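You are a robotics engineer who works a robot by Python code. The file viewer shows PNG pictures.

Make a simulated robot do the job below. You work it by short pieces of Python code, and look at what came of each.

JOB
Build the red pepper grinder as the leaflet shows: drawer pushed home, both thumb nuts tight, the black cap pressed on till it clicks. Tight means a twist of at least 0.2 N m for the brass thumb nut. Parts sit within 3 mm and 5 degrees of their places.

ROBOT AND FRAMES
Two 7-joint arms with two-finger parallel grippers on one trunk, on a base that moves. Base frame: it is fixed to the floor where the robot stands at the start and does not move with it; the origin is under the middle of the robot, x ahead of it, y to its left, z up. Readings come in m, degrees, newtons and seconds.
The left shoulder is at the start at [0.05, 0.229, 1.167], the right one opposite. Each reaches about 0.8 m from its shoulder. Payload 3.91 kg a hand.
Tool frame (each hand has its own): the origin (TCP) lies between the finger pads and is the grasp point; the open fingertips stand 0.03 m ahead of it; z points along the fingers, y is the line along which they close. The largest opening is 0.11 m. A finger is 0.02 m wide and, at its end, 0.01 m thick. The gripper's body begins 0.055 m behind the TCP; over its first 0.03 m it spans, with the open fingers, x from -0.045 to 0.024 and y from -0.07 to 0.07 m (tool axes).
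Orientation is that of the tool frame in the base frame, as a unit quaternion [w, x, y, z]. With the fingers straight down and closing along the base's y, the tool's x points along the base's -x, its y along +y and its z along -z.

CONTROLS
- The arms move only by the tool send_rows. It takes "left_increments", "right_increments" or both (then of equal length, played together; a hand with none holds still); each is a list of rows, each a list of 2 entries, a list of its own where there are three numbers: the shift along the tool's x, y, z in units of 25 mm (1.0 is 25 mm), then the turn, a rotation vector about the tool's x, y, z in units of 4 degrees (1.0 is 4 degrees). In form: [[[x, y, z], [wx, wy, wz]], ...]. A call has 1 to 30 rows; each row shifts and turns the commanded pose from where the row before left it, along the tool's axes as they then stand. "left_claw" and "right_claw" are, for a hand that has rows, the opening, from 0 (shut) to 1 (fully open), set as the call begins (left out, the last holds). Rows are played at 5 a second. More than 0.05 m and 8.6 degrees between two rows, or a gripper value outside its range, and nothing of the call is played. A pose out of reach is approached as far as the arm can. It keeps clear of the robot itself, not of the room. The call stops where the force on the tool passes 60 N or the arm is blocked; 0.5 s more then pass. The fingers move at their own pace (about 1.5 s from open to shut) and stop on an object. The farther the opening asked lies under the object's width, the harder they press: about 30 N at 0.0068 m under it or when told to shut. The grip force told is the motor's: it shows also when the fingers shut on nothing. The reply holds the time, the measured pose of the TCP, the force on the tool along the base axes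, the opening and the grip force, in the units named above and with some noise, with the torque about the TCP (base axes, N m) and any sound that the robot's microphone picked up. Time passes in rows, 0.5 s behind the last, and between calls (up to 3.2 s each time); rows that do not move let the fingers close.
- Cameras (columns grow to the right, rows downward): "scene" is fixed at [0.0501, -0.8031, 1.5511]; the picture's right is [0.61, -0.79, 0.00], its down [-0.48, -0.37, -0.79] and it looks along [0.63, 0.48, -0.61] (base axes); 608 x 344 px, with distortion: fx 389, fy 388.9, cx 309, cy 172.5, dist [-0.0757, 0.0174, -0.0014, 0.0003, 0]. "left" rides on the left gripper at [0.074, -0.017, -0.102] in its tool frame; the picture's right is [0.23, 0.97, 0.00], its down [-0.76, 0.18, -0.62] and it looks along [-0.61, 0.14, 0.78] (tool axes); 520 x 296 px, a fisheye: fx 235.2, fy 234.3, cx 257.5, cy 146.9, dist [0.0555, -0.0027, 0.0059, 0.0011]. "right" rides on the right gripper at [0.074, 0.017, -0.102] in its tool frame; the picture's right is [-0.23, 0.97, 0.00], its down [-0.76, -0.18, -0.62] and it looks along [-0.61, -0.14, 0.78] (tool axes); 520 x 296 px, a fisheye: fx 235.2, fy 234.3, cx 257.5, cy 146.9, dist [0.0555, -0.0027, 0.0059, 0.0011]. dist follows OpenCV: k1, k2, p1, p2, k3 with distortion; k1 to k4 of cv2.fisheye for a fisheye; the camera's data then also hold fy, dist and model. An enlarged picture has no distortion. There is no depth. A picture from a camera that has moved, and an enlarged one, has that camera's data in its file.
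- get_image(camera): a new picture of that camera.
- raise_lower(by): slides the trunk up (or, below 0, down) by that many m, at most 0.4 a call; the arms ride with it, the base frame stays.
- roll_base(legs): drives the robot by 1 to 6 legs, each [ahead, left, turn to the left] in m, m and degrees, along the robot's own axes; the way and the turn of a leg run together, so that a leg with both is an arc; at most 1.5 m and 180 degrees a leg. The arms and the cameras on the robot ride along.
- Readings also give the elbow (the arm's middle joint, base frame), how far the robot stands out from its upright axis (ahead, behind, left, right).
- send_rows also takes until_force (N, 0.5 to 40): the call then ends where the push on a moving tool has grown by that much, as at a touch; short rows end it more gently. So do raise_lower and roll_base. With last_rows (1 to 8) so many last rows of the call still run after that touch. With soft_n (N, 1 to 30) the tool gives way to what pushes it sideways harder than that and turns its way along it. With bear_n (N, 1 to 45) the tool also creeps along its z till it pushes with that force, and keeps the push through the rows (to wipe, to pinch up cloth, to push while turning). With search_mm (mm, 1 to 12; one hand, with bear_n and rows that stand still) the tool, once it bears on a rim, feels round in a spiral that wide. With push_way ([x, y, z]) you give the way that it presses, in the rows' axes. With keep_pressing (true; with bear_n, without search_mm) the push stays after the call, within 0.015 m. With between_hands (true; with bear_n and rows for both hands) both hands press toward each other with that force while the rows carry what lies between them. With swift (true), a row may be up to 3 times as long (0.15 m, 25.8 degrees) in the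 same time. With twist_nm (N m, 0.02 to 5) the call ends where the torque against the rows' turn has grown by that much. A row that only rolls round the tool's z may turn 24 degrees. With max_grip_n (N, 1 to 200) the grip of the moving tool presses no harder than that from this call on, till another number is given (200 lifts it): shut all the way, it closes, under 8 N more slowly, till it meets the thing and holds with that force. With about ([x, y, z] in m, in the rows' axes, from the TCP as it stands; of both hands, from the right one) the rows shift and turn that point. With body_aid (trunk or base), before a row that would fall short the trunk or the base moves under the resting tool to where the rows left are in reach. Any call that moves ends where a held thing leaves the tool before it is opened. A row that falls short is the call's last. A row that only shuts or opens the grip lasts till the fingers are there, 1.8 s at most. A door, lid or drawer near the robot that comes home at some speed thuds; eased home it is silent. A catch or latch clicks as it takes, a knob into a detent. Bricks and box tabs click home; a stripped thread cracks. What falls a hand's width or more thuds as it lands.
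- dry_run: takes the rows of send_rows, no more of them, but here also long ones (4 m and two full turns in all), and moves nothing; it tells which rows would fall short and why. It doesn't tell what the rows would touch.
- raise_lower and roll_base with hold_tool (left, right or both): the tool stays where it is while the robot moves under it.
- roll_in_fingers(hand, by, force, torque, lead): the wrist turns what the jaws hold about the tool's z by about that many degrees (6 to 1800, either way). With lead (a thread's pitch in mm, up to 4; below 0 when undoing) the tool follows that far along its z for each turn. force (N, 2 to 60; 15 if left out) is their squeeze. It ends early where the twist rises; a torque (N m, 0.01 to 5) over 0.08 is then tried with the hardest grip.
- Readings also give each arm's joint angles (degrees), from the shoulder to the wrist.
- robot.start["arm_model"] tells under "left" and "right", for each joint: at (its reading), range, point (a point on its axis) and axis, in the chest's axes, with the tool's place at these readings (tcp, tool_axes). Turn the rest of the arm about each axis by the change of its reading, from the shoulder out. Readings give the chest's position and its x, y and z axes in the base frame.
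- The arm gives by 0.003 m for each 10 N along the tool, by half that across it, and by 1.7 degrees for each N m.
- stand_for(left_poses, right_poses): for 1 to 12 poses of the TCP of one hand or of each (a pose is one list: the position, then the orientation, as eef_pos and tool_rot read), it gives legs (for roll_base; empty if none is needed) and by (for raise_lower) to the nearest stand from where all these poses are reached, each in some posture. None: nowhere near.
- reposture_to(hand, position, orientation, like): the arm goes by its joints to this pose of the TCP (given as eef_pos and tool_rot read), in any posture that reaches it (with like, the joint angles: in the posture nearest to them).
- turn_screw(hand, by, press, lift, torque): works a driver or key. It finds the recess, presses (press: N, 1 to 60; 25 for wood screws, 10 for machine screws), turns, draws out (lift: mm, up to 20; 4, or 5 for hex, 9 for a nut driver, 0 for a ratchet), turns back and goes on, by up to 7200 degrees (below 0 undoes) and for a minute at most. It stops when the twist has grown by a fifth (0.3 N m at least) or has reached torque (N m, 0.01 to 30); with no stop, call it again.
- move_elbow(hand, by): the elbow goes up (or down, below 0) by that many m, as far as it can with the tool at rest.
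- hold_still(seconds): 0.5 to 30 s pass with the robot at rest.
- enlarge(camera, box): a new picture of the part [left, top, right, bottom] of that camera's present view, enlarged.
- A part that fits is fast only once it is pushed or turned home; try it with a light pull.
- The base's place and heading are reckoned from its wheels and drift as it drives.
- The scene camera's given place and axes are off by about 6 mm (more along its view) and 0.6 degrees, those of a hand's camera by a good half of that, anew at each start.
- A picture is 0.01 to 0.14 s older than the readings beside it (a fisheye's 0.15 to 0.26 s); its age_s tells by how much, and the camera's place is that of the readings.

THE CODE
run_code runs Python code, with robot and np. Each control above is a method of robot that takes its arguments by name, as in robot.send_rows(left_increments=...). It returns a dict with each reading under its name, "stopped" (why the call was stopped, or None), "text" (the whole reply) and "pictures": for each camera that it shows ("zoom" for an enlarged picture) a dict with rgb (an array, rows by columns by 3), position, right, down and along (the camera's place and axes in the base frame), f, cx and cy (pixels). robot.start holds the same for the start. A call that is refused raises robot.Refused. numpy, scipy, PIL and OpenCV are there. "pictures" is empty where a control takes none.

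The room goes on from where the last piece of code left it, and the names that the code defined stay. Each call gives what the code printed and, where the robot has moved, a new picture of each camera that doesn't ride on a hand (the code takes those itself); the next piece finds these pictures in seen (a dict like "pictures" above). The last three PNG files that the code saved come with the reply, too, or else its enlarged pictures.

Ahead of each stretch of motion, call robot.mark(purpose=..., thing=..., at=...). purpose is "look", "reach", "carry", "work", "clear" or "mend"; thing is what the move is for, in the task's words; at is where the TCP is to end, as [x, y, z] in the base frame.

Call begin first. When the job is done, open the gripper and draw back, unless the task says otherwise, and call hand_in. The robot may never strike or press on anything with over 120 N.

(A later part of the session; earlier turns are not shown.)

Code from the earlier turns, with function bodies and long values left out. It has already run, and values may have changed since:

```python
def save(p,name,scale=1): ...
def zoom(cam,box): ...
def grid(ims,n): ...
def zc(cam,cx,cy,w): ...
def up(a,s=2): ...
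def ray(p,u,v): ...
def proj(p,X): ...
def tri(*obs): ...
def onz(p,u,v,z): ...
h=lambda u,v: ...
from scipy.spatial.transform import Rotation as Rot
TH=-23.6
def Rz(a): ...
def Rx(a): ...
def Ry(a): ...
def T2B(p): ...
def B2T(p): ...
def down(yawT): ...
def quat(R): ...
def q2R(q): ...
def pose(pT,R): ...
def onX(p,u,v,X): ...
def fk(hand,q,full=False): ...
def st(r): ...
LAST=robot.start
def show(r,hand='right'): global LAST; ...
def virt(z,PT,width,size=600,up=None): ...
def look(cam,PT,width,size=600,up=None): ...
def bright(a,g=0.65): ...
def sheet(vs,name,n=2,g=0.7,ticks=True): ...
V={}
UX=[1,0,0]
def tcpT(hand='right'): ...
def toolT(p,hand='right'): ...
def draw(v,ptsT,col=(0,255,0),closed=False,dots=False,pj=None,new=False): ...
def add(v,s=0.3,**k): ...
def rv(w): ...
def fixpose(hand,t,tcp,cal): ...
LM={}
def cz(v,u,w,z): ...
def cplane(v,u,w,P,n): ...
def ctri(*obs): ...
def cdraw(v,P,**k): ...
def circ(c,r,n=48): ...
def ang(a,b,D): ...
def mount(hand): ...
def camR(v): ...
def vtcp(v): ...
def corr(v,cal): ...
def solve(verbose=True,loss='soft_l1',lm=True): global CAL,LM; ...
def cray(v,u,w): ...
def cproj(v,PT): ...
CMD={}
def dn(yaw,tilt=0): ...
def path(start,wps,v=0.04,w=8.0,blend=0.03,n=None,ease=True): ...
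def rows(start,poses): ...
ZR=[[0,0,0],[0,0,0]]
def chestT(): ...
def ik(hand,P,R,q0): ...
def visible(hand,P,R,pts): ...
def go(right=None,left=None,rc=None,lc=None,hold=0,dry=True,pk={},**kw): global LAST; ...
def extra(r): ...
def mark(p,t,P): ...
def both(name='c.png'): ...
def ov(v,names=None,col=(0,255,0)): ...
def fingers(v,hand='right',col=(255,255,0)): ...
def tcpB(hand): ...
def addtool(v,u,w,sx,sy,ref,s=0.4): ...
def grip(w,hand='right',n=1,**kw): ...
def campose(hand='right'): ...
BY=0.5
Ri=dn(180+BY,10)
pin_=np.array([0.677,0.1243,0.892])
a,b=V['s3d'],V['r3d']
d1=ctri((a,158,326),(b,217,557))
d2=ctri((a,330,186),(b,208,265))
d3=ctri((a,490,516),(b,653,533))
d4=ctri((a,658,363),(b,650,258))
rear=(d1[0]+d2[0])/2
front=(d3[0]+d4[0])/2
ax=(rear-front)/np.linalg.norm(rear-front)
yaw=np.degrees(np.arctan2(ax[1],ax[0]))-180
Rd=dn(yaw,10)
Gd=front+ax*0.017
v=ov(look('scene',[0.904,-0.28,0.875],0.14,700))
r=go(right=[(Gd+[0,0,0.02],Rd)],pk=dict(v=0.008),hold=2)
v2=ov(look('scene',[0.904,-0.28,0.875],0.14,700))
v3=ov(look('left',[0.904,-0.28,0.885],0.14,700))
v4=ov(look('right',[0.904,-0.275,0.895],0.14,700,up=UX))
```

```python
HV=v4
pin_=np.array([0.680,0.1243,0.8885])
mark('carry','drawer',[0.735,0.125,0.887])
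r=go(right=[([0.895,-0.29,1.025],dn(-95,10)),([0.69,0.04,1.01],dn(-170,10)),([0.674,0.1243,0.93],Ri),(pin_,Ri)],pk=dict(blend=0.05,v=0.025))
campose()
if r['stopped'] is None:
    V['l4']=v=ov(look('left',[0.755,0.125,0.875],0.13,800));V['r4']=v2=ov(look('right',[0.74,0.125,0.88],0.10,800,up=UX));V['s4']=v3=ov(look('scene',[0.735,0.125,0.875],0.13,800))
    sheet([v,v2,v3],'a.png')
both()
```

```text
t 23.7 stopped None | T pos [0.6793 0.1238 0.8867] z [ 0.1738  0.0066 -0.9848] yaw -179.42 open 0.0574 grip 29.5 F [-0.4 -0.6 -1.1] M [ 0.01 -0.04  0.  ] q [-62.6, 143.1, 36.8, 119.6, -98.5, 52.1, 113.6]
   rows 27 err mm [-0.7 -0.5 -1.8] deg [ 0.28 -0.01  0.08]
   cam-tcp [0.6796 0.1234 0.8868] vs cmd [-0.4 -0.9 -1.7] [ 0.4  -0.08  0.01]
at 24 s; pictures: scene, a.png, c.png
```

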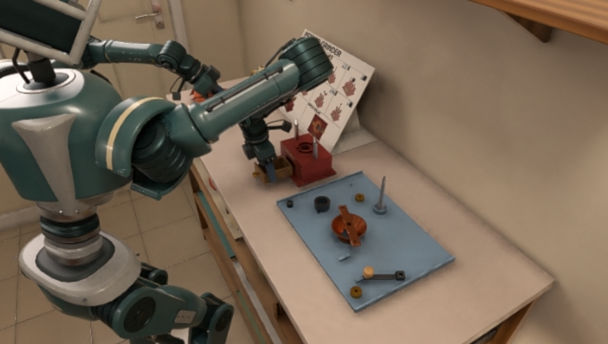

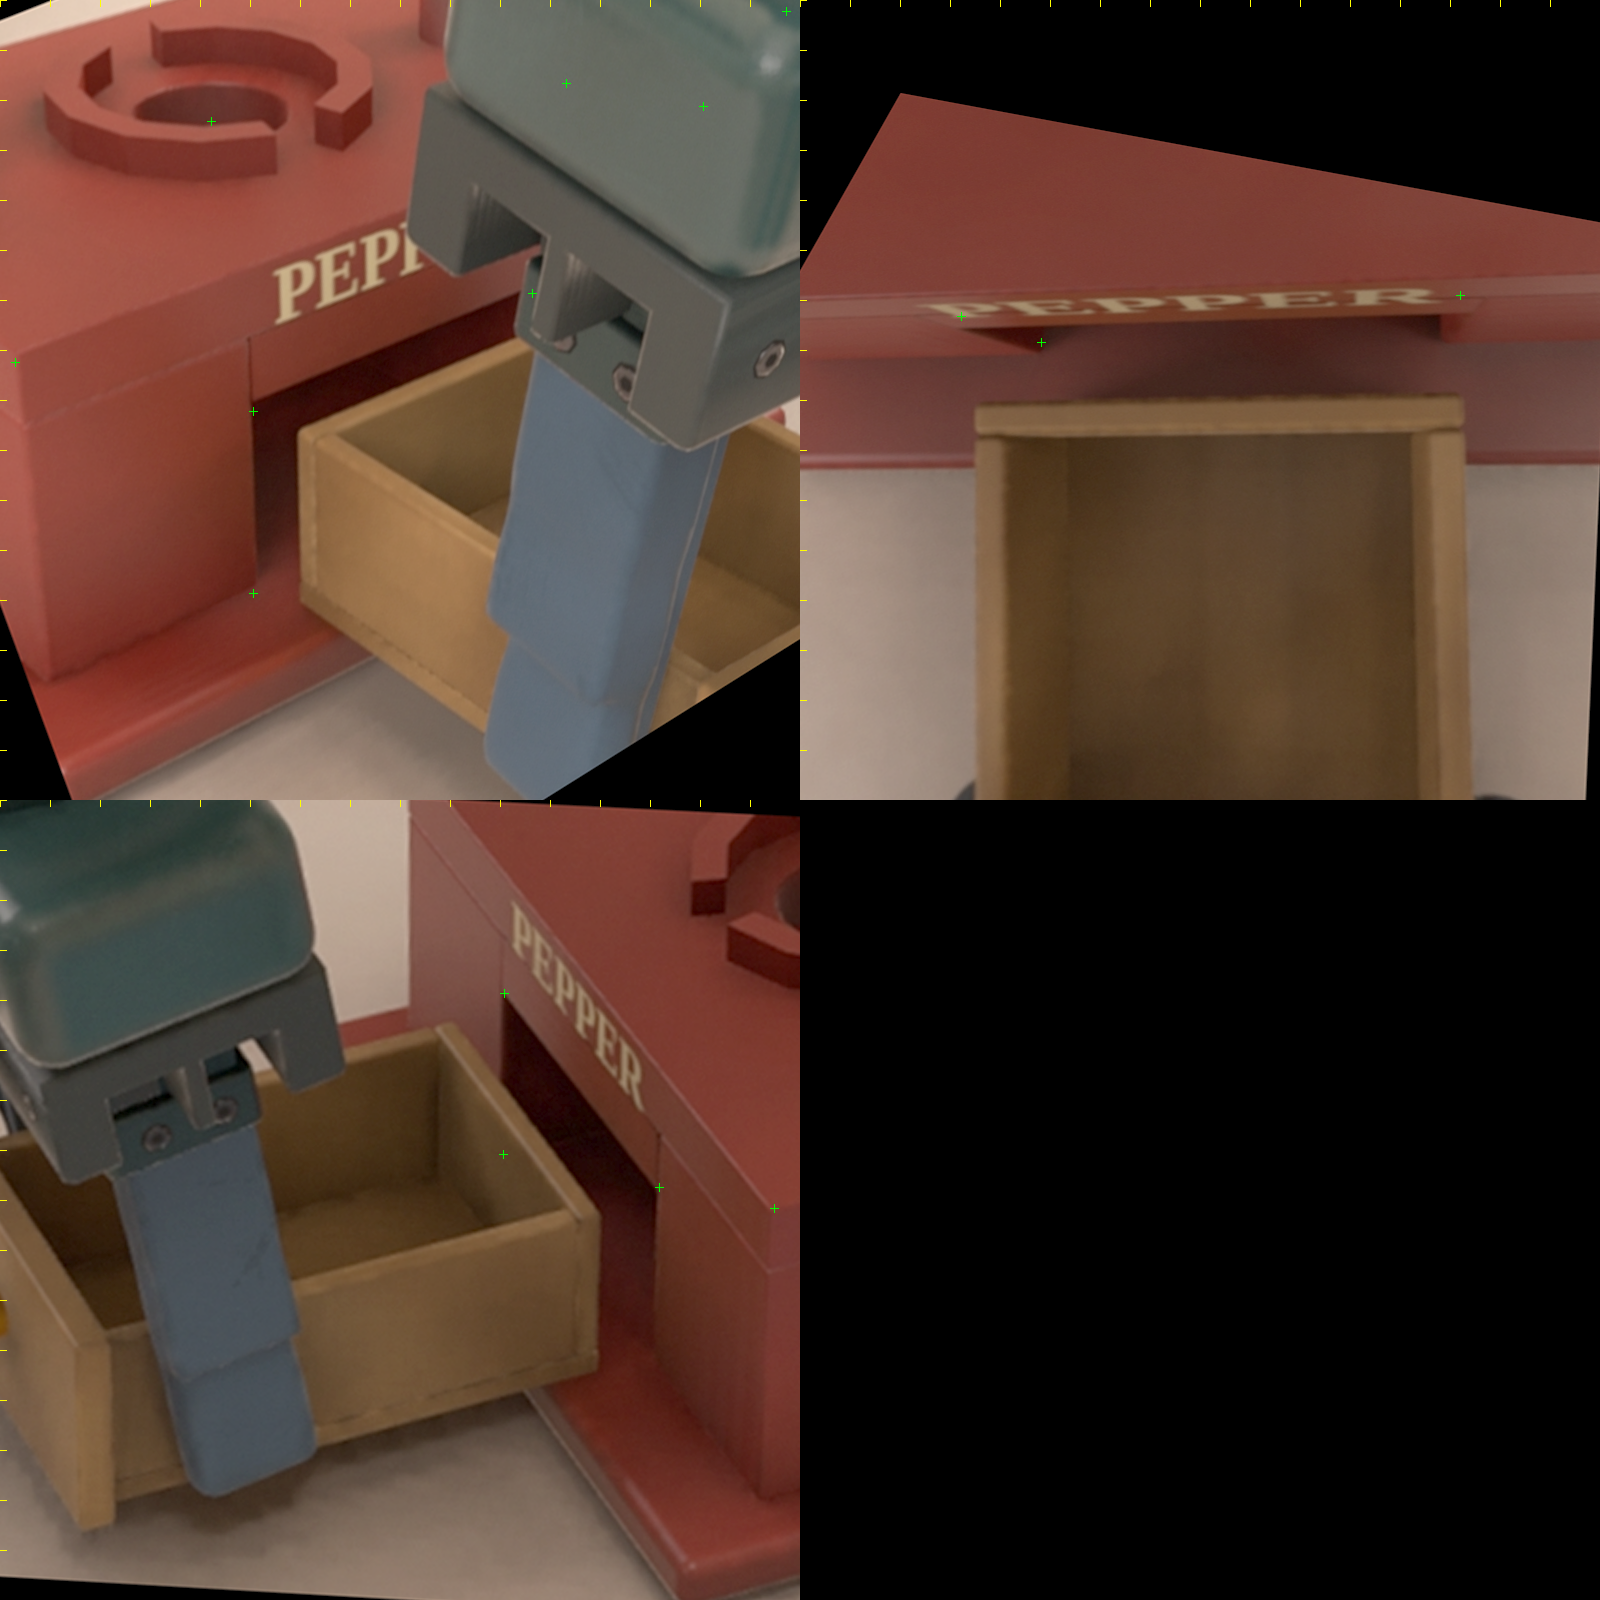

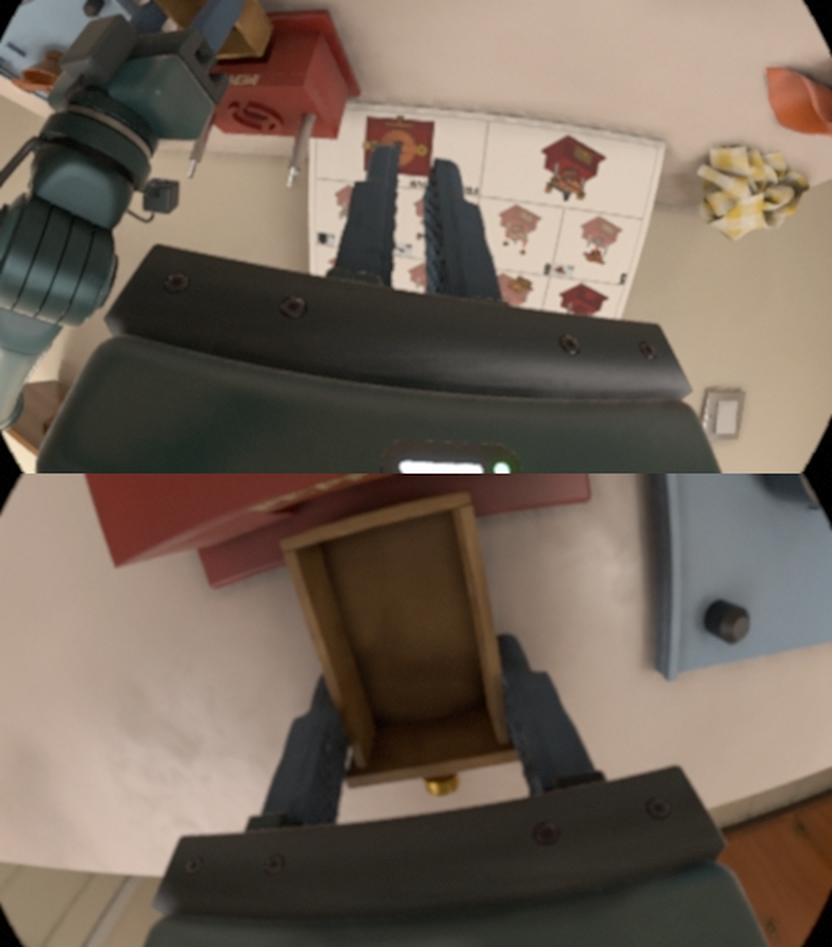

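```python
add(V['r4'],0.25,sTL=(163,328),sTR=(668,313),sBL=(242,352))
add(V['l4'],0.25,sTL=(252,402),hole=(211,113),tFL=(16,352))
add(V['s4'],0.3,sTL=(504,196),sTR=(659,389),tFR=(773,410))
V['r4cap']=vv=ov(look('right',LM['cap'],0.05,600));V['r4c']=vv2=ov(look('right',LM['tFL'],0.04,600));sheet([vv,vv2],'a.png')
solve(lm=False)
for n in ('sTL','sTR','sBL'): print(n,LM[n])
print('RL top',ctri((V['r4'],175,406),(V['l4'],298,431),(V['s4'],453,221)))
print('RR top',ctri((V['r4'],664,395),(V['s4'],601,416)))
print('slot',ctri((V['r4'],163,328),(V['l4'],252,402),(V['s4'],504,196)),ctri((V['r4'],668,313),(V['s4'],659,389)))
Yr=ctri((V['r4'],664,395),(V['s4'],601,416))[0]
for u,w in ((598,568),(115,698),(601,416),(293,491)): print(cplane(V['s4'],u,w,Yr,Rz(BY)@[0,1,0]))
print([cz(V['r4'],u,w,0.882) for u,w in ((175,440),(176,795),(665,440),(674,795))])
```

```text
res crankhole left 0 [ 0.31 -0.09  0.53]
  res sTL right 2.0 [0.18 0.65 0.43]
  res sBL right 2.0 [ 0.03 -0.55 -0.27]
  res dIn1 right 2.0 [ 0.49 -0.12  0.39]
  res dIn4 right 2.0 [ 0.32 -0.25  0.44]
  res dIn1 scene 2.0 [-0.65  0.19 -0.35]
  res shafttip scene 2.0 [-0.46 -0.38 -0.77]
  res sBL left 2.0 [-0.27  0.6  -0.25]
  res sTR scene 2.0 [-0.1  -0.39 -0.53]
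  res sBL scene 2.0 [0.14 0.37 0.53]
  res sTL left 6.0 [-0.43 -0.4  -0.21]
  res shafttip left 6.0 [0.36 0.17 0.54]
  fing right (-1, -1) 0.35
  tool scene 6.0 [0.64 0.3  0.8 ]
  tool scene 6.0 [0.69 0.62 1.05]
  tool left 6.0 [-0.43 -0.06 -1.13]
  tool left 6.0 [-0.17  0.17 -1.31]
scene [-3.5  3.2  1.7] [-0.38  0.24  0.56] [-0.0002 -0.0001 -0.      0.0006]
left [-2.8 -0.3 -0.7] [-0.19  0.45 -0.18] [-0.0005  0.0001  0.0001  0.0002]
right [ 5.8 -1.8  5.1] [-0.23  0.34  0.05] [0.0001 0.0002 0.0001 0.0007]
odo [ 0.0044 -0.001   0.0007] fing [0.0096 0.0554 0.0293] cost 98.00854741672923 4
('left', 0) [ 0.59 -0.2   0.92] [-0.07 -0.11  0.03]
('left', 2.0) [ 0.   -0.25  0.33] [-0.01 -0.04 -0.05]
('left', 6.0) [ 0.23 -0.13 -0.41] [0.13 0.07 0.11]
('left', 23.7) [-0.45  0.1  -0.56] [ 0.01  0.02 -0.01]
('right', 0) [-0.4   0.2  -0.39] [ 0.03  0.06 -0.01]
('right', 2.0) [-0.8  -0.17  0.03] [-0.03 -0.05  0.02]
('right', 6.0) [-0.1   0.1   0.36] [ 0.    0.01 -0.08]
('right', 23.7) [ 0.98  0.32 -0.3 ] [-0.01  0.    0.02]
sTL [0.7567 0.1544 0.8842]
sTR [0.7576 0.0952 0.8844]
sBL [0.7572 0.1553 0.8502]
RL top (array([0.7471, 0.153 , 0.8827]), [0.39, 0.35, 0.6])
RR top (array([0.748 , 0.0954, 0.8815]), [0.36, 0.36])
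slot (array([0.7567, 0.1544, 0.884 ]), [0.11, 0.27, 0.35]) (array([0.7574, 0.095 , 0.8843]), [0.08, 0.08])
[0.7477 0.0954 0.8507]
[0.6636 0.0947 0.8508]
[0.7476 0.0954 0.8815]
[0.6944 0.095  0.8827]
[array([0.7432, 0.1536, 0.882 ]), array([0.7006, 0.153 , 0.882 ]), array([0.7432, 0.0953, 0.882 ]), array([0.7036, 0.0949, 0.882 ])]
at 24 s; pictures: a.png
```

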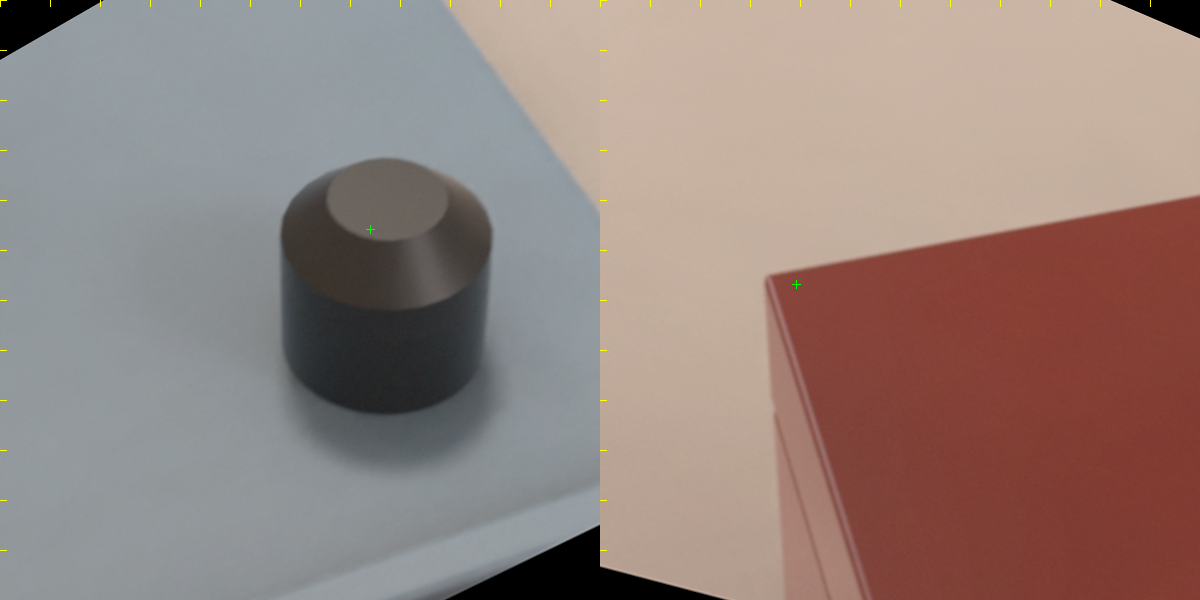

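```python
add(V['r4cap'],0.25,cap=(388,199));add(V['r4c'],0.25,tFL=(168,275))
fx=Rz(BY)@np.array([1.,0,0])
mark('work','drawer',pin_+0.058*fx)
r=go(right=[(pin_+[0,0.0004,0.0003]+0.006*fx,Ri),(pin_+[0,0.0004,0.0003]+0.058*fx,Ri)],pk=dict(v=0.005),until_force=8)
campose()
v=ov(look('left',[0.755,0.125,0.875],0.13,800));v3=ov(look('scene',[0.755,0.125,0.875],0.13,800))
sheet([v,v3],'a.png');both()
```

```text
t 26.6 stopped None | T pos [0.7389 0.1241 0.8885] z [ 0.1738  0.0066 -0.9848] yaw -179.42 open 0.0574 grip 30.4 F [-0.3 -0.7 -0.9] M [-0.01 -0.01 -0.01] q [-63.3, 141.0, 36.4, 109.2, -91.8, 51.2, 99.3]
   rows 13 err mm [ 0.9 -1.1 -0.3] deg [ 0.28 -0.01  0.08]
   cam-tcp [0.7388 0.1234 0.8882] vs cmd [ 0.8 -1.8 -0.6] [ 0.31 -0.07 -0.04]
at 27 s; pictures: scene, a.png, c.png
```

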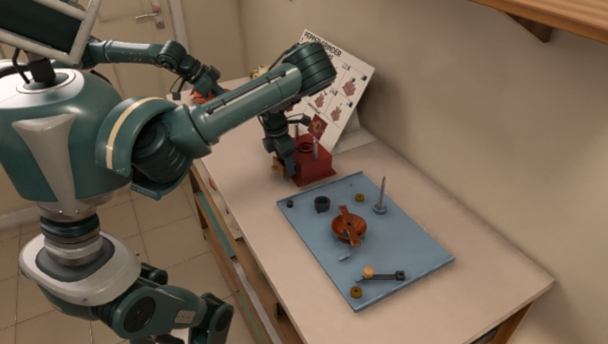

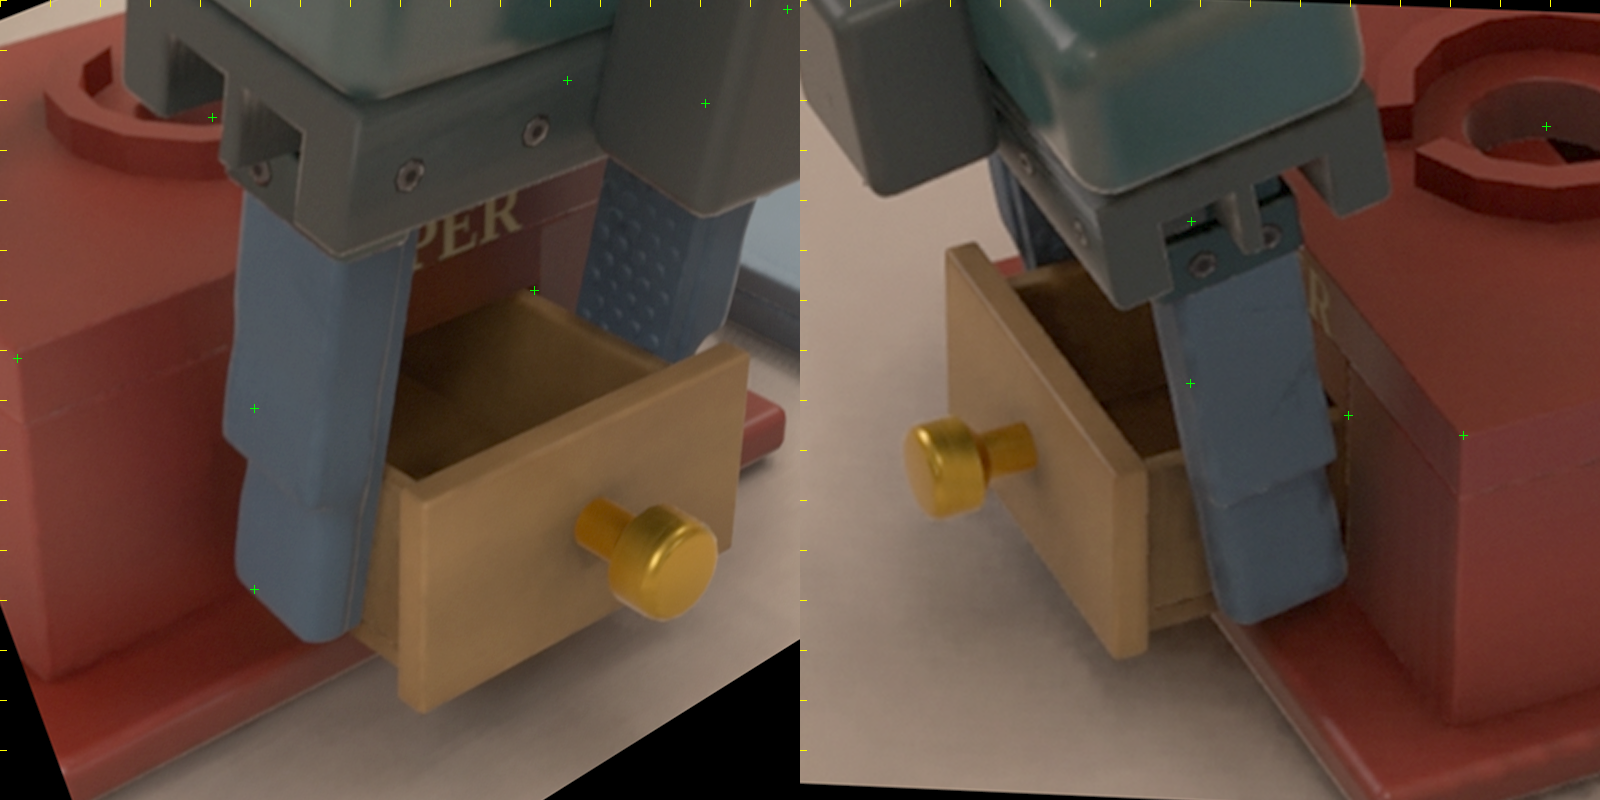

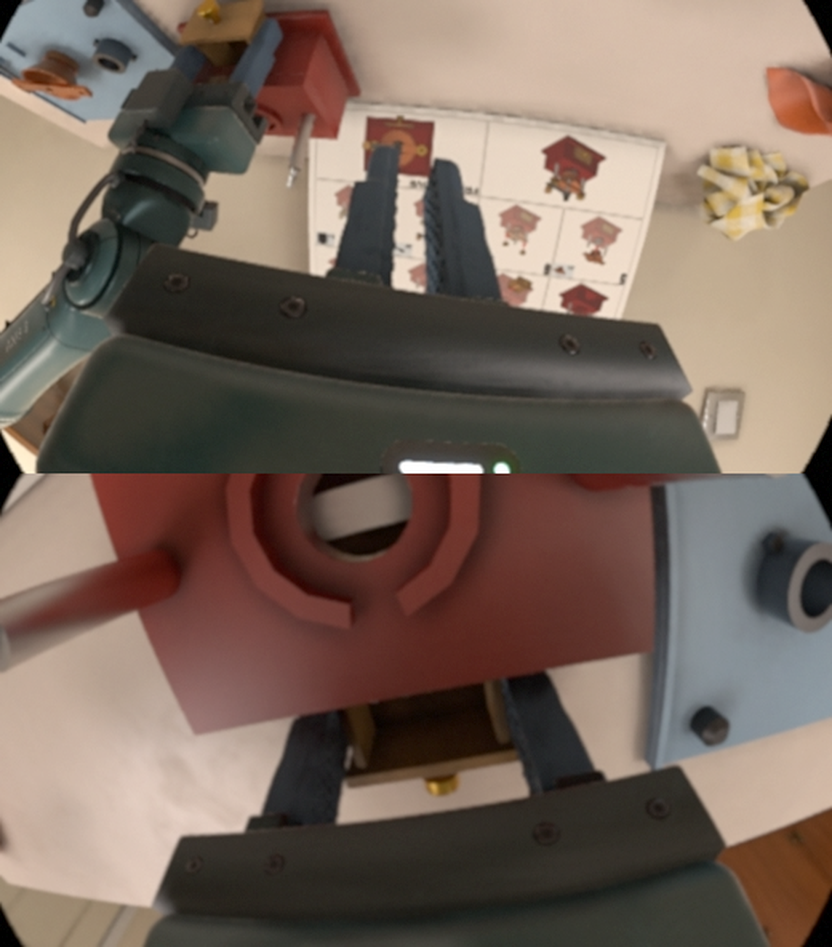

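```python
for n,w in (('tFL',.04),('ring',.06),('cap',.04),('hole',.06)):
    V['r5'+n]=ov(look('right',LM[n],w,600,up=UX if n=='hole' else None))
sheet([V['r5'+n] for n in ('tFL','ring','cap','hole')],'b.png')
P0=CMD['right'][0].copy()
mark('work','drawer',P0+[0,0,0.004])
r=grip(0.081)
Pb=P0-0.042*fx+[0,0,0.004]
r=go(right=[(Pb,Ri)],pk=dict(v=0.02))
r=grip(0.028)
r=go(right=[(Pb+0.032*fx,Ri)],pk=dict(v=0.005),until_force=5)
if r['stopped'] is None: r=go(right=[(Pb+0.045*fx,Ri)],pk=dict(v=0.0012),until_force=4)
campose()
v=ov(look('left',[0.755,0.125,0.875],0.13,800));v3=ov(look('scene',[0.755,0.125,0.875],0.13,800))
sheet([v,v3],'a.png')
```

```text
t 27.4 stopped None | T pos [0.739  0.1241 0.8885] z [ 0.1738  0.0066 -0.9848] yaw -179.42 open 0.0812 grip 0.1 F [-0.5 -0.  -0.3] M [ 0.02 -0.02  0.03] q [-63.3, 141.0, 36.4, 109.2, -91.8, 51.2, 99.3]
t 28.6 stopped None | T pos [0.6947 0.124  0.8926] z [ 0.1757  0.007  -0.9844] yaw -179.42 open 0.0812 grip 0.1 F [-0.5  0.6 -0.5] M [-0.    0.01  0.  ] q [-61.5, 142.7, 36.1, 117.3, -95.9, 51.6, 109.5]
   rows 4 err mm [-1.3 -0.9 -0.2] deg [ 0.31 -0.12  0.08]
t 29.8 stopped None | T pos [0.6947 0.124  0.8925] z [ 0.1738  0.0066 -0.9848] yaw -179.42 open 0.0277 grip 0.1 F [-0.1  1.  -0.7] M [-0.01  0.03  0.01] q [-61.5, 142.7, 36.1, 117.3, -95.8, 51.6, 109.4]
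t 31.7 stopped None | T pos [0.7277 0.1243 0.8928] z [ 0.1738  0.0066 -0.9848] yaw -179.42 open 0.0277 grip 0.0 F [-0.4  0.4  0.3] M [ 0.   -0.03  0.  ] q [-62.1, 141.4, 35.9, 111.5, -92.3, 51.1, 101.6]
   rows 8 err mm [-0.3 -0.8  0. ] deg [ 0.28 -0.01  0.08]
t 34.3 stopped stopped in row 10 (right hand): the force on the tool changed by as much as was asked; the commanded pose now lies on the row's line, as far along as the tool got | T pos [0.7354 0.1245 0.8926] z [ 0.1738  0.0066 -0.9848] yaw -179.42 open 0.0277 grip 0.1 F [-0.   0.3  0.6] M [0.01 0.05 0.01] q [-62.9, 140.7, 36.8, 109.8, -91.8, 51.8, 99.5]
   rows 12 err mm [-5.6 -0.7 -0.2] deg [ 0.28 -0.01  0.08]
   >> stopped in row 10 (right hand): the force on the tool changed by as much as was asked; the commanded pose now lies on the row's line, as far along as the tool got
   cam-tcp [0.7352 0.1228 0.8912] vs cmd [-0.2 -1.8 -1.4] [ 0.07 -0.01 -0.02]
at 34 s; pictures: scene, b.png, a.png
```

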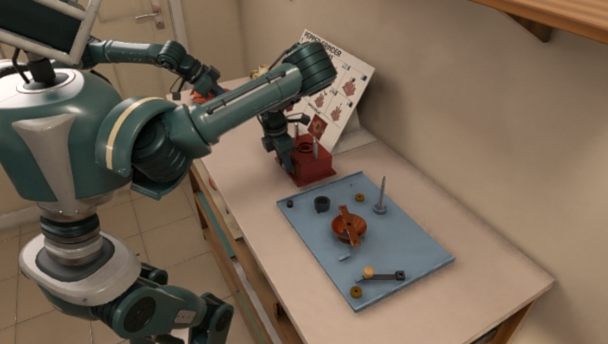

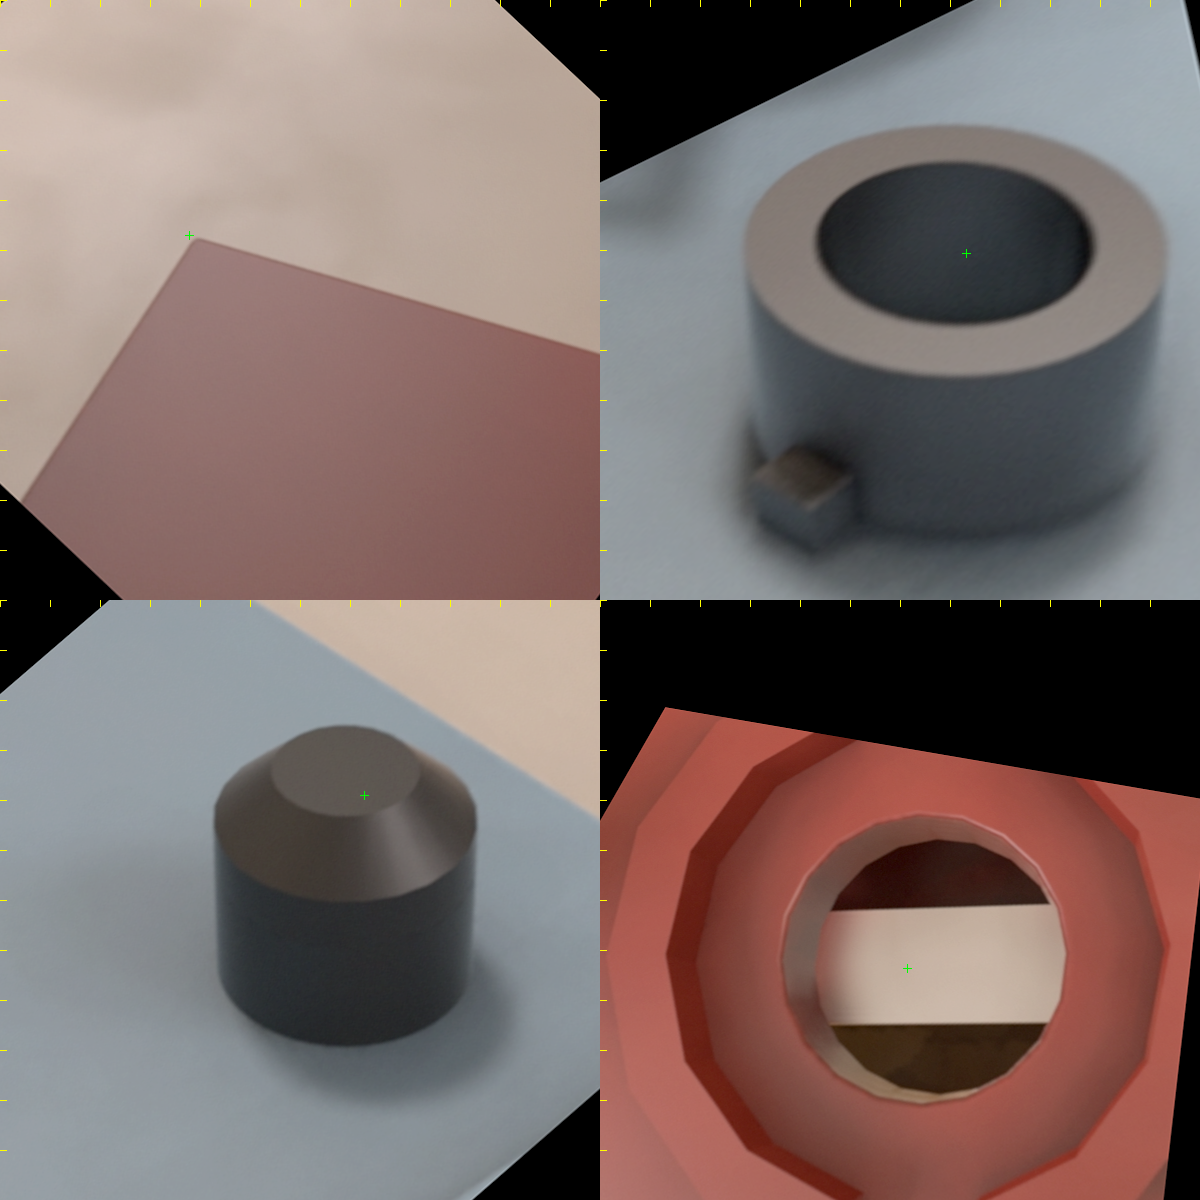

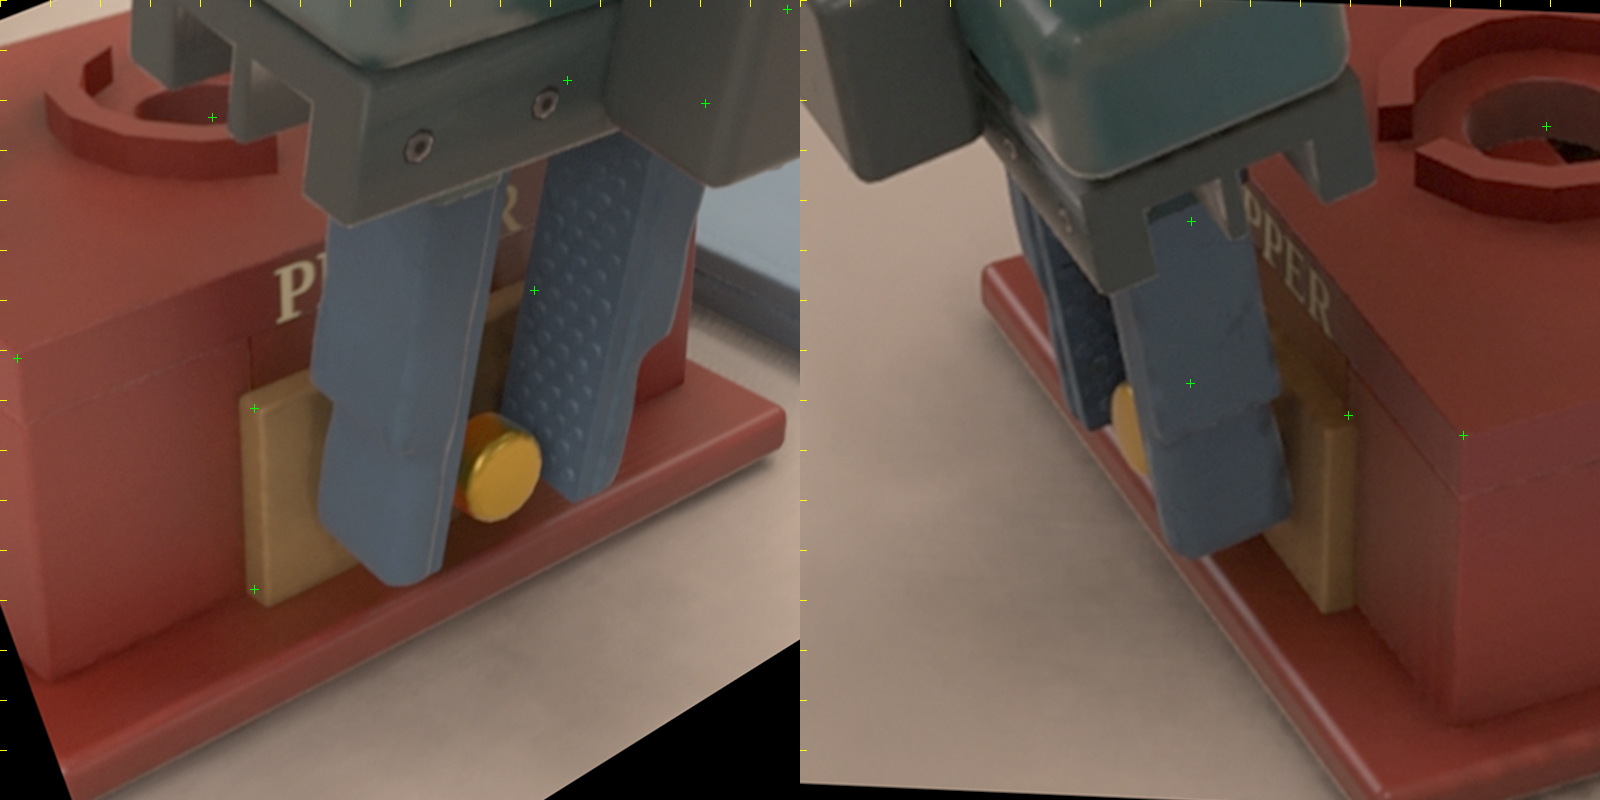

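```python
add(V['r5tFL'],0.25,tFL=(195,237));add(V['r5ring'],0.3,ring=(355,240));add(V['r5cap'],0.25,cap=(346,170));add(V['r5hole'],0.25,hole=(324,359))
solve()
print('panel',cz(v3,526,613,0.850),cz(v3,556,605,0.850),cz(v3,657,724,0.850))
s=(np.array([0.7354,0.1245,0.8926])-Pb)@fx;CMD['right']=(Pb+s*fx,Ri)
zt=LM['shafttip'][2]-0.008
for vv,px in ((V['sshafttop'],((234,208),(286,243),(340,212))),(V['r1shaft'],((222,140),(237,163),(271,151)))):
    c=[cz(vv,u,w,zt) for u,w in px];print(c,[ (np.degrees(np.arctan2(*(c[i+1]-c[i])[[1,0]])).round(1),np.linalg.norm(c[i+1]-c[i]).round(4)) for i in (0,1)],np.degrees(np.arctan2(*(c[2]-c[0])[[1,0]])))
o,d=cray(V['sshafttop'],286,243);print('view az',np.degrees(np.arctan2(d[1],d[0])))
o,d=cray(V['l2tray'],399,290);print('view az',np.degrees(np.arctan2(d[1],d[0])))
print('holder',cz(V['r1shaft'],254,470,0.858))
```

```text
res cap right 0 [0.35 0.34 0.43]
  res crankhole left 0 [ 0.32 -0.07  0.52]
  res sTL right 2.0 [0.2  0.64 0.43]
  res sBL right 2.0 [ 0.05 -0.57 -0.28]
  res dIn1 right 2.0 [ 0.47 -0.15  0.39]
  res dIn1 scene 2.0 [-0.64  0.18 -0.35]
  res shafttip scene 2.0 [-0.46 -0.36 -0.75]
  res sBL left 2.0 [-0.28  0.58 -0.26]
  res sTR scene 2.0 [-0.13 -0.37 -0.53]
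  res sBL scene 2.0 [0.16 0.33 0.49]
  res sTL left 6.0 [-0.46 -0.43 -0.22]
  res shafttip left 6.0 [0.37 0.17 0.53]
  res hopB left 6.0 [ 0.15 -0.14  0.59]
  fing right (-1, -1) 0.37
  tool scene 6.0 [0.62 0.34 0.81]
  tool scene 6.0 [0.67 0.67 1.06]
  tool left 6.0 [-0.42 -0.05 -1.17]
  tool left 6.0 [-0.08  0.22 -1.31]
scene [-3.1  3.5  1.3] [-0.36  0.25  0.57] [-0.0002 -0.     -0.      0.0006]
left [-2.9 -0.2 -0.4] [-0.17  0.44 -0.16] [-0.0005 -0.0002 -0.      0.0001]
right [ 5.5 -1.9  5.5] [-0.24  0.35  0.05] [0.0006 0.0002 0.0002 0.0007]
odo [ 0.0049 -0.0012  0.0005] fing [0.0096 0.0553 0.0294] cost 104.46158841645816 4
('left', 0) [ 0.57 -0.21  0.86] [-0.06 -0.1   0.02]
('left', 2.0) [ 0.13 -0.47  0.37] [-0.01 -0.04 -0.06]
('left', 6.0) [ 0.29 -0.37 -0.33] [0.13 0.07 0.12]
('left', 23.7) [-0.49  0.05 -0.38] [ 0.01  0.02 -0.02]
('right', 0) [-0.36  0.21 -0.33] [ 0.03  0.06 -0.01]
('right', 2.0) [-0.68 -0.41  0.21] [-0.03 -0.06  0.01]
('right', 6.0) [-0.2   0.05  0.65] [ 0.    0.02 -0.09]
('right', 23.7) [ 1.34  0.13 -0.65] [-0.    0.01 -0.01]
('right', 26.6) [-0.55  0.99 -0.42] [-0.01 -0.01  0.04]
cap [ 0.6848 -0.0179  0.8634] [0.4 0.4 0.8]
crankhole [ 0.7952 -0.3437  0.8609] [0.6 0.7 0.9]
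dIn1 [ 0.8772 -0.2206  0.8792] [0.6 0.6 0.9]
dIn2 [ 0.9272 -0.2195  0.8781] [0.6 0.6 1. ]
dIn3 [ 0.879  -0.3003  0.8802] [0.6 0.7 0.9]
dIn4 [ 0.9291 -0.2994  0.8799] [0.6 0.7 1. ]
hole [0.807  0.125  0.9076] [0.4 0.4 0.7]
hopA [ 0.7454 -0.2364  0.8897] [0.5 0.5 0.8]
hopB [ 0.7792 -0.1296  0.8894] [0.4 0.5 0.8]
hopC [ 0.7623 -0.1831  0.8896] [0.5 0.5 0.8]
hub1 [ 0.807  -0.3396  0.8617] [0.6 0.7 0.9]
hub2 [ 0.7995 -0.3554  0.8588] [0.7 0.7 0.9]
hub3 [ 0.7833 -0.3478  0.8604] [0.6 0.7 0.9]
hub4 [ 0.7908 -0.3319  0.8629] [0.6 0.6 0.8]
nut1 [ 0.686  -0.3325  0.8605] [0.7 0.6 0.8]
nut2 [ 0.8603 -0.0867  0.8605] [0.5 0.5 0.8]
pin [ 0.8735 -0.0241  0.8537] [0.5 0.5 0.8]
postL [0.8064 0.1807 0.9597] [0.4 0.4 0.7]
postR [0.8075 0.0694 0.9596] [0.4 0.4 0.7]
ring [ 0.7578 -0.0624  0.8687] [0.4 0.4 0.8]
sBL [0.7573 0.155  0.8504] [0.4 0.4 0.8]
sTL [0.7569 0.154  0.8843] [0.4 0.4 0.7]
sTR [0.7577 0.095  0.8844] [0.4 0.4 0.7]
shafttip [ 0.8853 -0.1435  0.959 ] [0.5 0.6 0.8]
studL [0.8064 0.1807 0.9773] [0.5 0.4 0.8]
studR [0.8074 0.0695 0.9773] [0.4 0.4 0.8]
tBL [0.8559 0.1945 0.9074] [0.5 0.5 0.7]
tBR [0.8569 0.056  0.9075] [0.4 0.4 0.7]
tFL [0.757  0.194  0.9076] [0.4 0.4 0.7]
tFR [0.7582 0.0554 0.9075] [0.4 0.4 0.7]
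panel [0.7521 0.09   0.85  ] [0.7573 0.0899 0.85  ] [0.759 0.056 0.85 ]
[array([ 0.8831, -0.1395,  0.951 ]), array([ 0.8831, -0.1459,  0.951 ]), array([ 0.8893, -0.1458,  0.951 ])] [(np.float64(-89.4), np.float64(0.0064)), (np.float64(1.0), np.float64(0.0061))] -45.36505289476307
[array([ 0.8885, -0.1405,  0.951 ]), array([ 0.8827, -0.1409,  0.951 ]), array([ 0.8831, -0.1471,  0.951 ])] [(np.float64(-175.5), np.float64(0.0058)), (np.float64(-85.8), np.float64(0.0062))] -128.80543997689747
view az 47.7680091569529
view az -51.94955074146896
holder [ 0.8862 -0.1442  0.858 ]
at 34 s; pictures: none, as the robot has not moved
```

```python
def go(right=None,left=None,rc=None,lc=None,hold=0,dry=True,pk={},**kw):
    global LAST
    ps={hd:path(CMD[hd],w,**pk) for hd,w in (('right',right),('left',left)) if w is not None}
    N=max(len(p) for p in ps.values())
    if len(ps)>1: ps={hd:path(CMD[hd],w,**{**pk,'n':N}) for hd,w in (('right',right),('left',left))}
    a={hd+'_increments':rows(CMD[hd],p)+[ZR]*hold for hd,p in ps.items()}
    assert N+hold<=30,N
    if dry:
        d=robot.dry_run(**a)
        if 'every row is in reach' not in d['text']: raise Exception(d['text'])
    if rc is not None: a['right_claw']=rc/0.11
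    if lc is not None: a['left_claw']=lc/0.11
    r=robot.send_rows(**a,**kw)
    for hd,p in ps.items():
        show(r,hd);P,R=tcpT(hd);e=P-p[-1][0];er=np.degrees(Rot.from_matrix(R@p[-1][1].T).as_rotvec())
        print('   rows',N,'err mm',(e*1000).round(1),'deg',er.round(2),'chest z',r['chest position'][2])
        if r['stopped'] is None: CMD[hd]=p[-1]
        elif "row's line" in r['stopped']:
            pp=[CMD[hd]]+p;best=None
            for A,B in zip(pp[:-1],pp[1:]):
                d=B[0]-A[0];s=np.clip((P-A[0])@d/max(d@d,1e-12),0,1);Q=A[0]+s*d
                if best is None or np.linalg.norm(Q-P)<best[0]: best=(np.linalg.norm(Q-P),Q,B[1])
            CMD[hd]=best[1:]
        else: CMD[hd]=(P,R)
        campose(hd)
    extra(r)
    return r
Rs=dn(182.3);Gs=np.array([0.8858,-0.1437,0.937])
mark('reach','shaft',Gs)
r=go(right=[([0.722,0.1245,0.93],Ri),([0.735,0.11,1.025],dn(181,5)),([0.8858,-0.1437,1.025],Rs),(Gs,Rs)],rc=0.032,pk=dict(v=0.035,blend=0.03))
V['r6']=v=ov(look('right',[0.8858,-0.1437,0.925],0.07,800));fingers(v)
V['s6']=v2=ov(look('scene',[0.8858,-0.1437,0.91],0.13,800));fingers(v2)
V['l6']=v3=ov(look('left',[0.8858,-0.1437,0.91],0.13,800));fingers(v3)
V['s6b']=v4=ov(look('scene',[0.775,0.125,0.885],0.13,800))
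sheet([v,v2,v3,v4],'a.png')
```

```text
t 37.9 stopped None | T pos [ 0.8863 -0.1436  0.9366] z [ 0.0039  0.0009 -1.    ] yaw -177.83 open 0.0313 grip 0.2 F [-0.1 -0.  -0.3] M [0.05 0.04 0.02] q [-48.6, 105.6, 29.2, 80.5, -75.9, 71.8, 31.4]
   rows 16 err mm [ 0.5  0.1 -0.4] deg [ 0.05 -0.22 -0.13] chest z 1.1666
   cam-tcp [ 0.8852 -0.1453  0.9372] vs cmd [-0.6 -1.6  0.2] [-0.03 -0.21 -0.11]
at 38 s; pictures: scene, a.png
```

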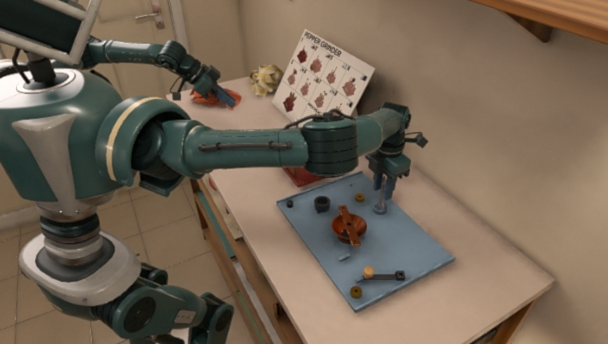

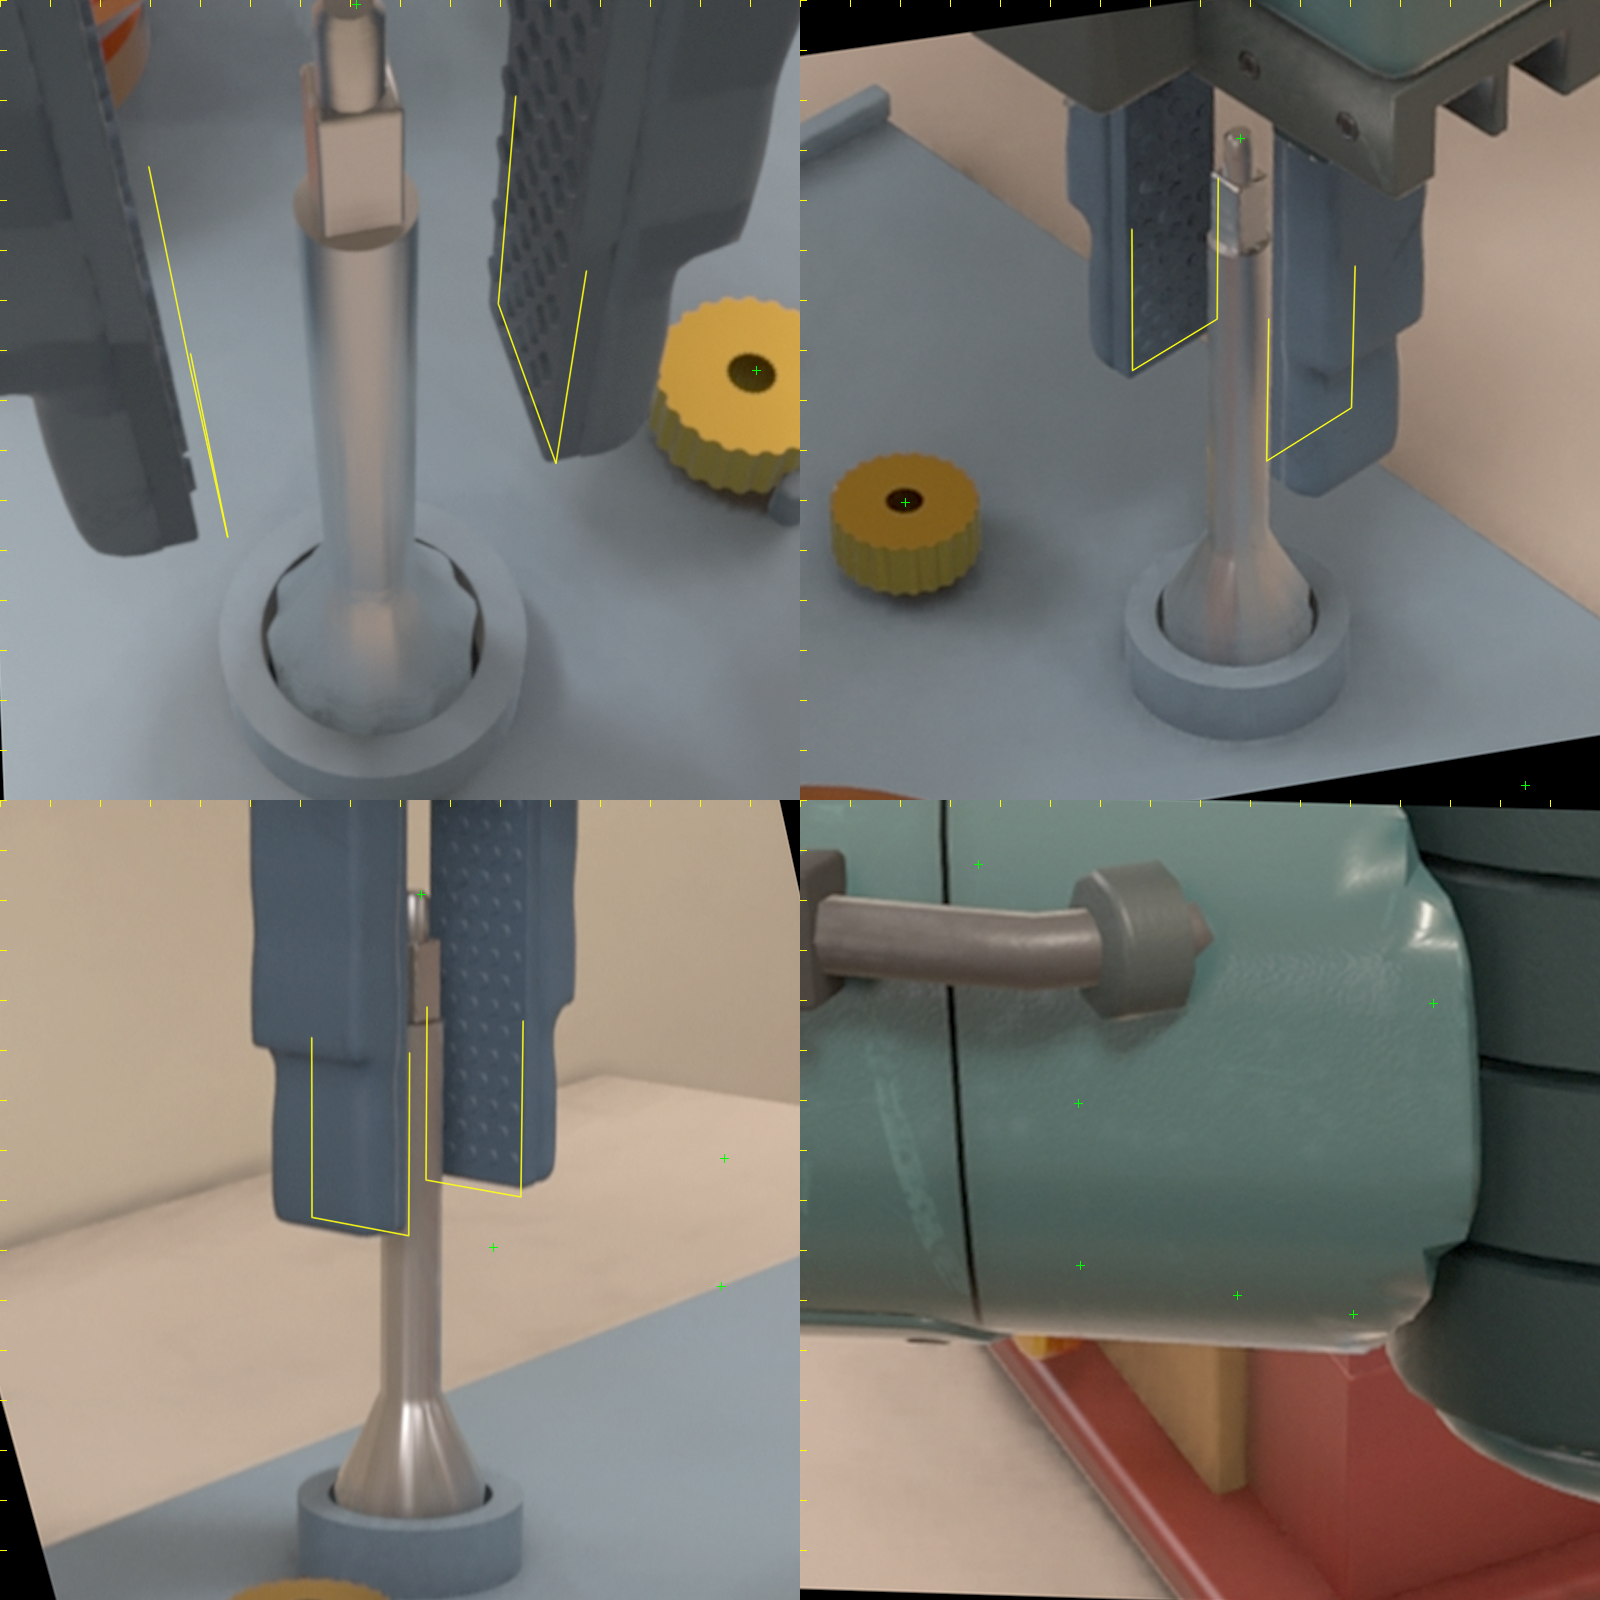

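```python
add(V['r6'],0.25,nut2=(751.5,373))
Gs=Gs+[0,0.0014,0]
r=go(right=[(Gs,Rs)],rc=0.016)
r=grip(0,n=2)
V['r7']=look('right',toolT([0,0,0.02]),0.08,800)
Rb=dn(180+BY)
H=LM['hole'].copy()
mark('carry','shaft',[H[0],H[1],0.985])
r=go(right=[([Gs[0],Gs[1],0.98],Rs),([0.875,-0.12,1.09],Rs),([H[0],H[1]+0.001,1.095],Rb),([H[0],H[1]+0.001,1.009],Rb)],pk=dict(v=0.022,blend=0.022))
V['r8']=v=ov(look('right',H+[0,0,0.015],0.07,800))
V['s8']=v2=ov(look('scene',H+[0,0,0.04],0.13,800))
V['l8']=v3=ov(look('left',H+[0,0,0.04],0.13,800))
for vv in (v,v2,v3): cdraw(vv,[H,H+[0,0,.12]])
sheet([v,v2,v3,V['r7']],'a.png')
```

```text
t 38.7 stopped None | T pos [ 0.8856 -0.1431  0.9373] z [ 0.0039  0.0009 -1.    ] yaw -177.83 open 0.016 grip 0.1 F [ 0.3 -0.1  0.6] M [ 0.04 -0.02 -0.01] q [-48.7, 105.8, 29.2, 80.7, -75.9, 71.6, 31.7]
   rows 1 err mm [-0.2 -0.8  0.3] deg [ 0.05 -0.22 -0.13] chest z 1.1666
   cam-tcp [ 0.8861 -0.1422  0.9364] vs cmd [ 0.3  0.1 -0.6] [-0.01 -0.22 -0.01]
t 39.5 stopped None | T pos [ 0.8855 -0.1433  0.9373] z [ 0.0039  0.0009 -1.    ] yaw -177.83 open 0.0091 grip 29.9 F [ 0.5 -1.3 -0.6] M [-0.06  0.02  0.01] q [-48.7, 105.8, 29.2, 80.7, -75.9, 71.6, 31.7]
t 44.5 stopped None | T pos [0.8094 0.125  1.0084] z [-0.0024  0.0015 -1.    ] yaw -179.36 open 0.0091 grip 30.5 F [ 0.2 -0.4 -1.7] M [ 0.04  0.01 -0.01] q [-54.9, 139.0, 41.8, 88.5, -61.7, 69.5, 65.8]
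   rows 23 err mm [ 2.5 -1.  -0.6] deg [0.09 0.14 0.14] chest z 1.1664
   cam-tcp [0.8076 0.1246 1.0081] vs cmd [ 0.6 -1.4 -0.9] [ 0.3  -0.09  0.14]
at 45 s; pictures: scene, a.png
```

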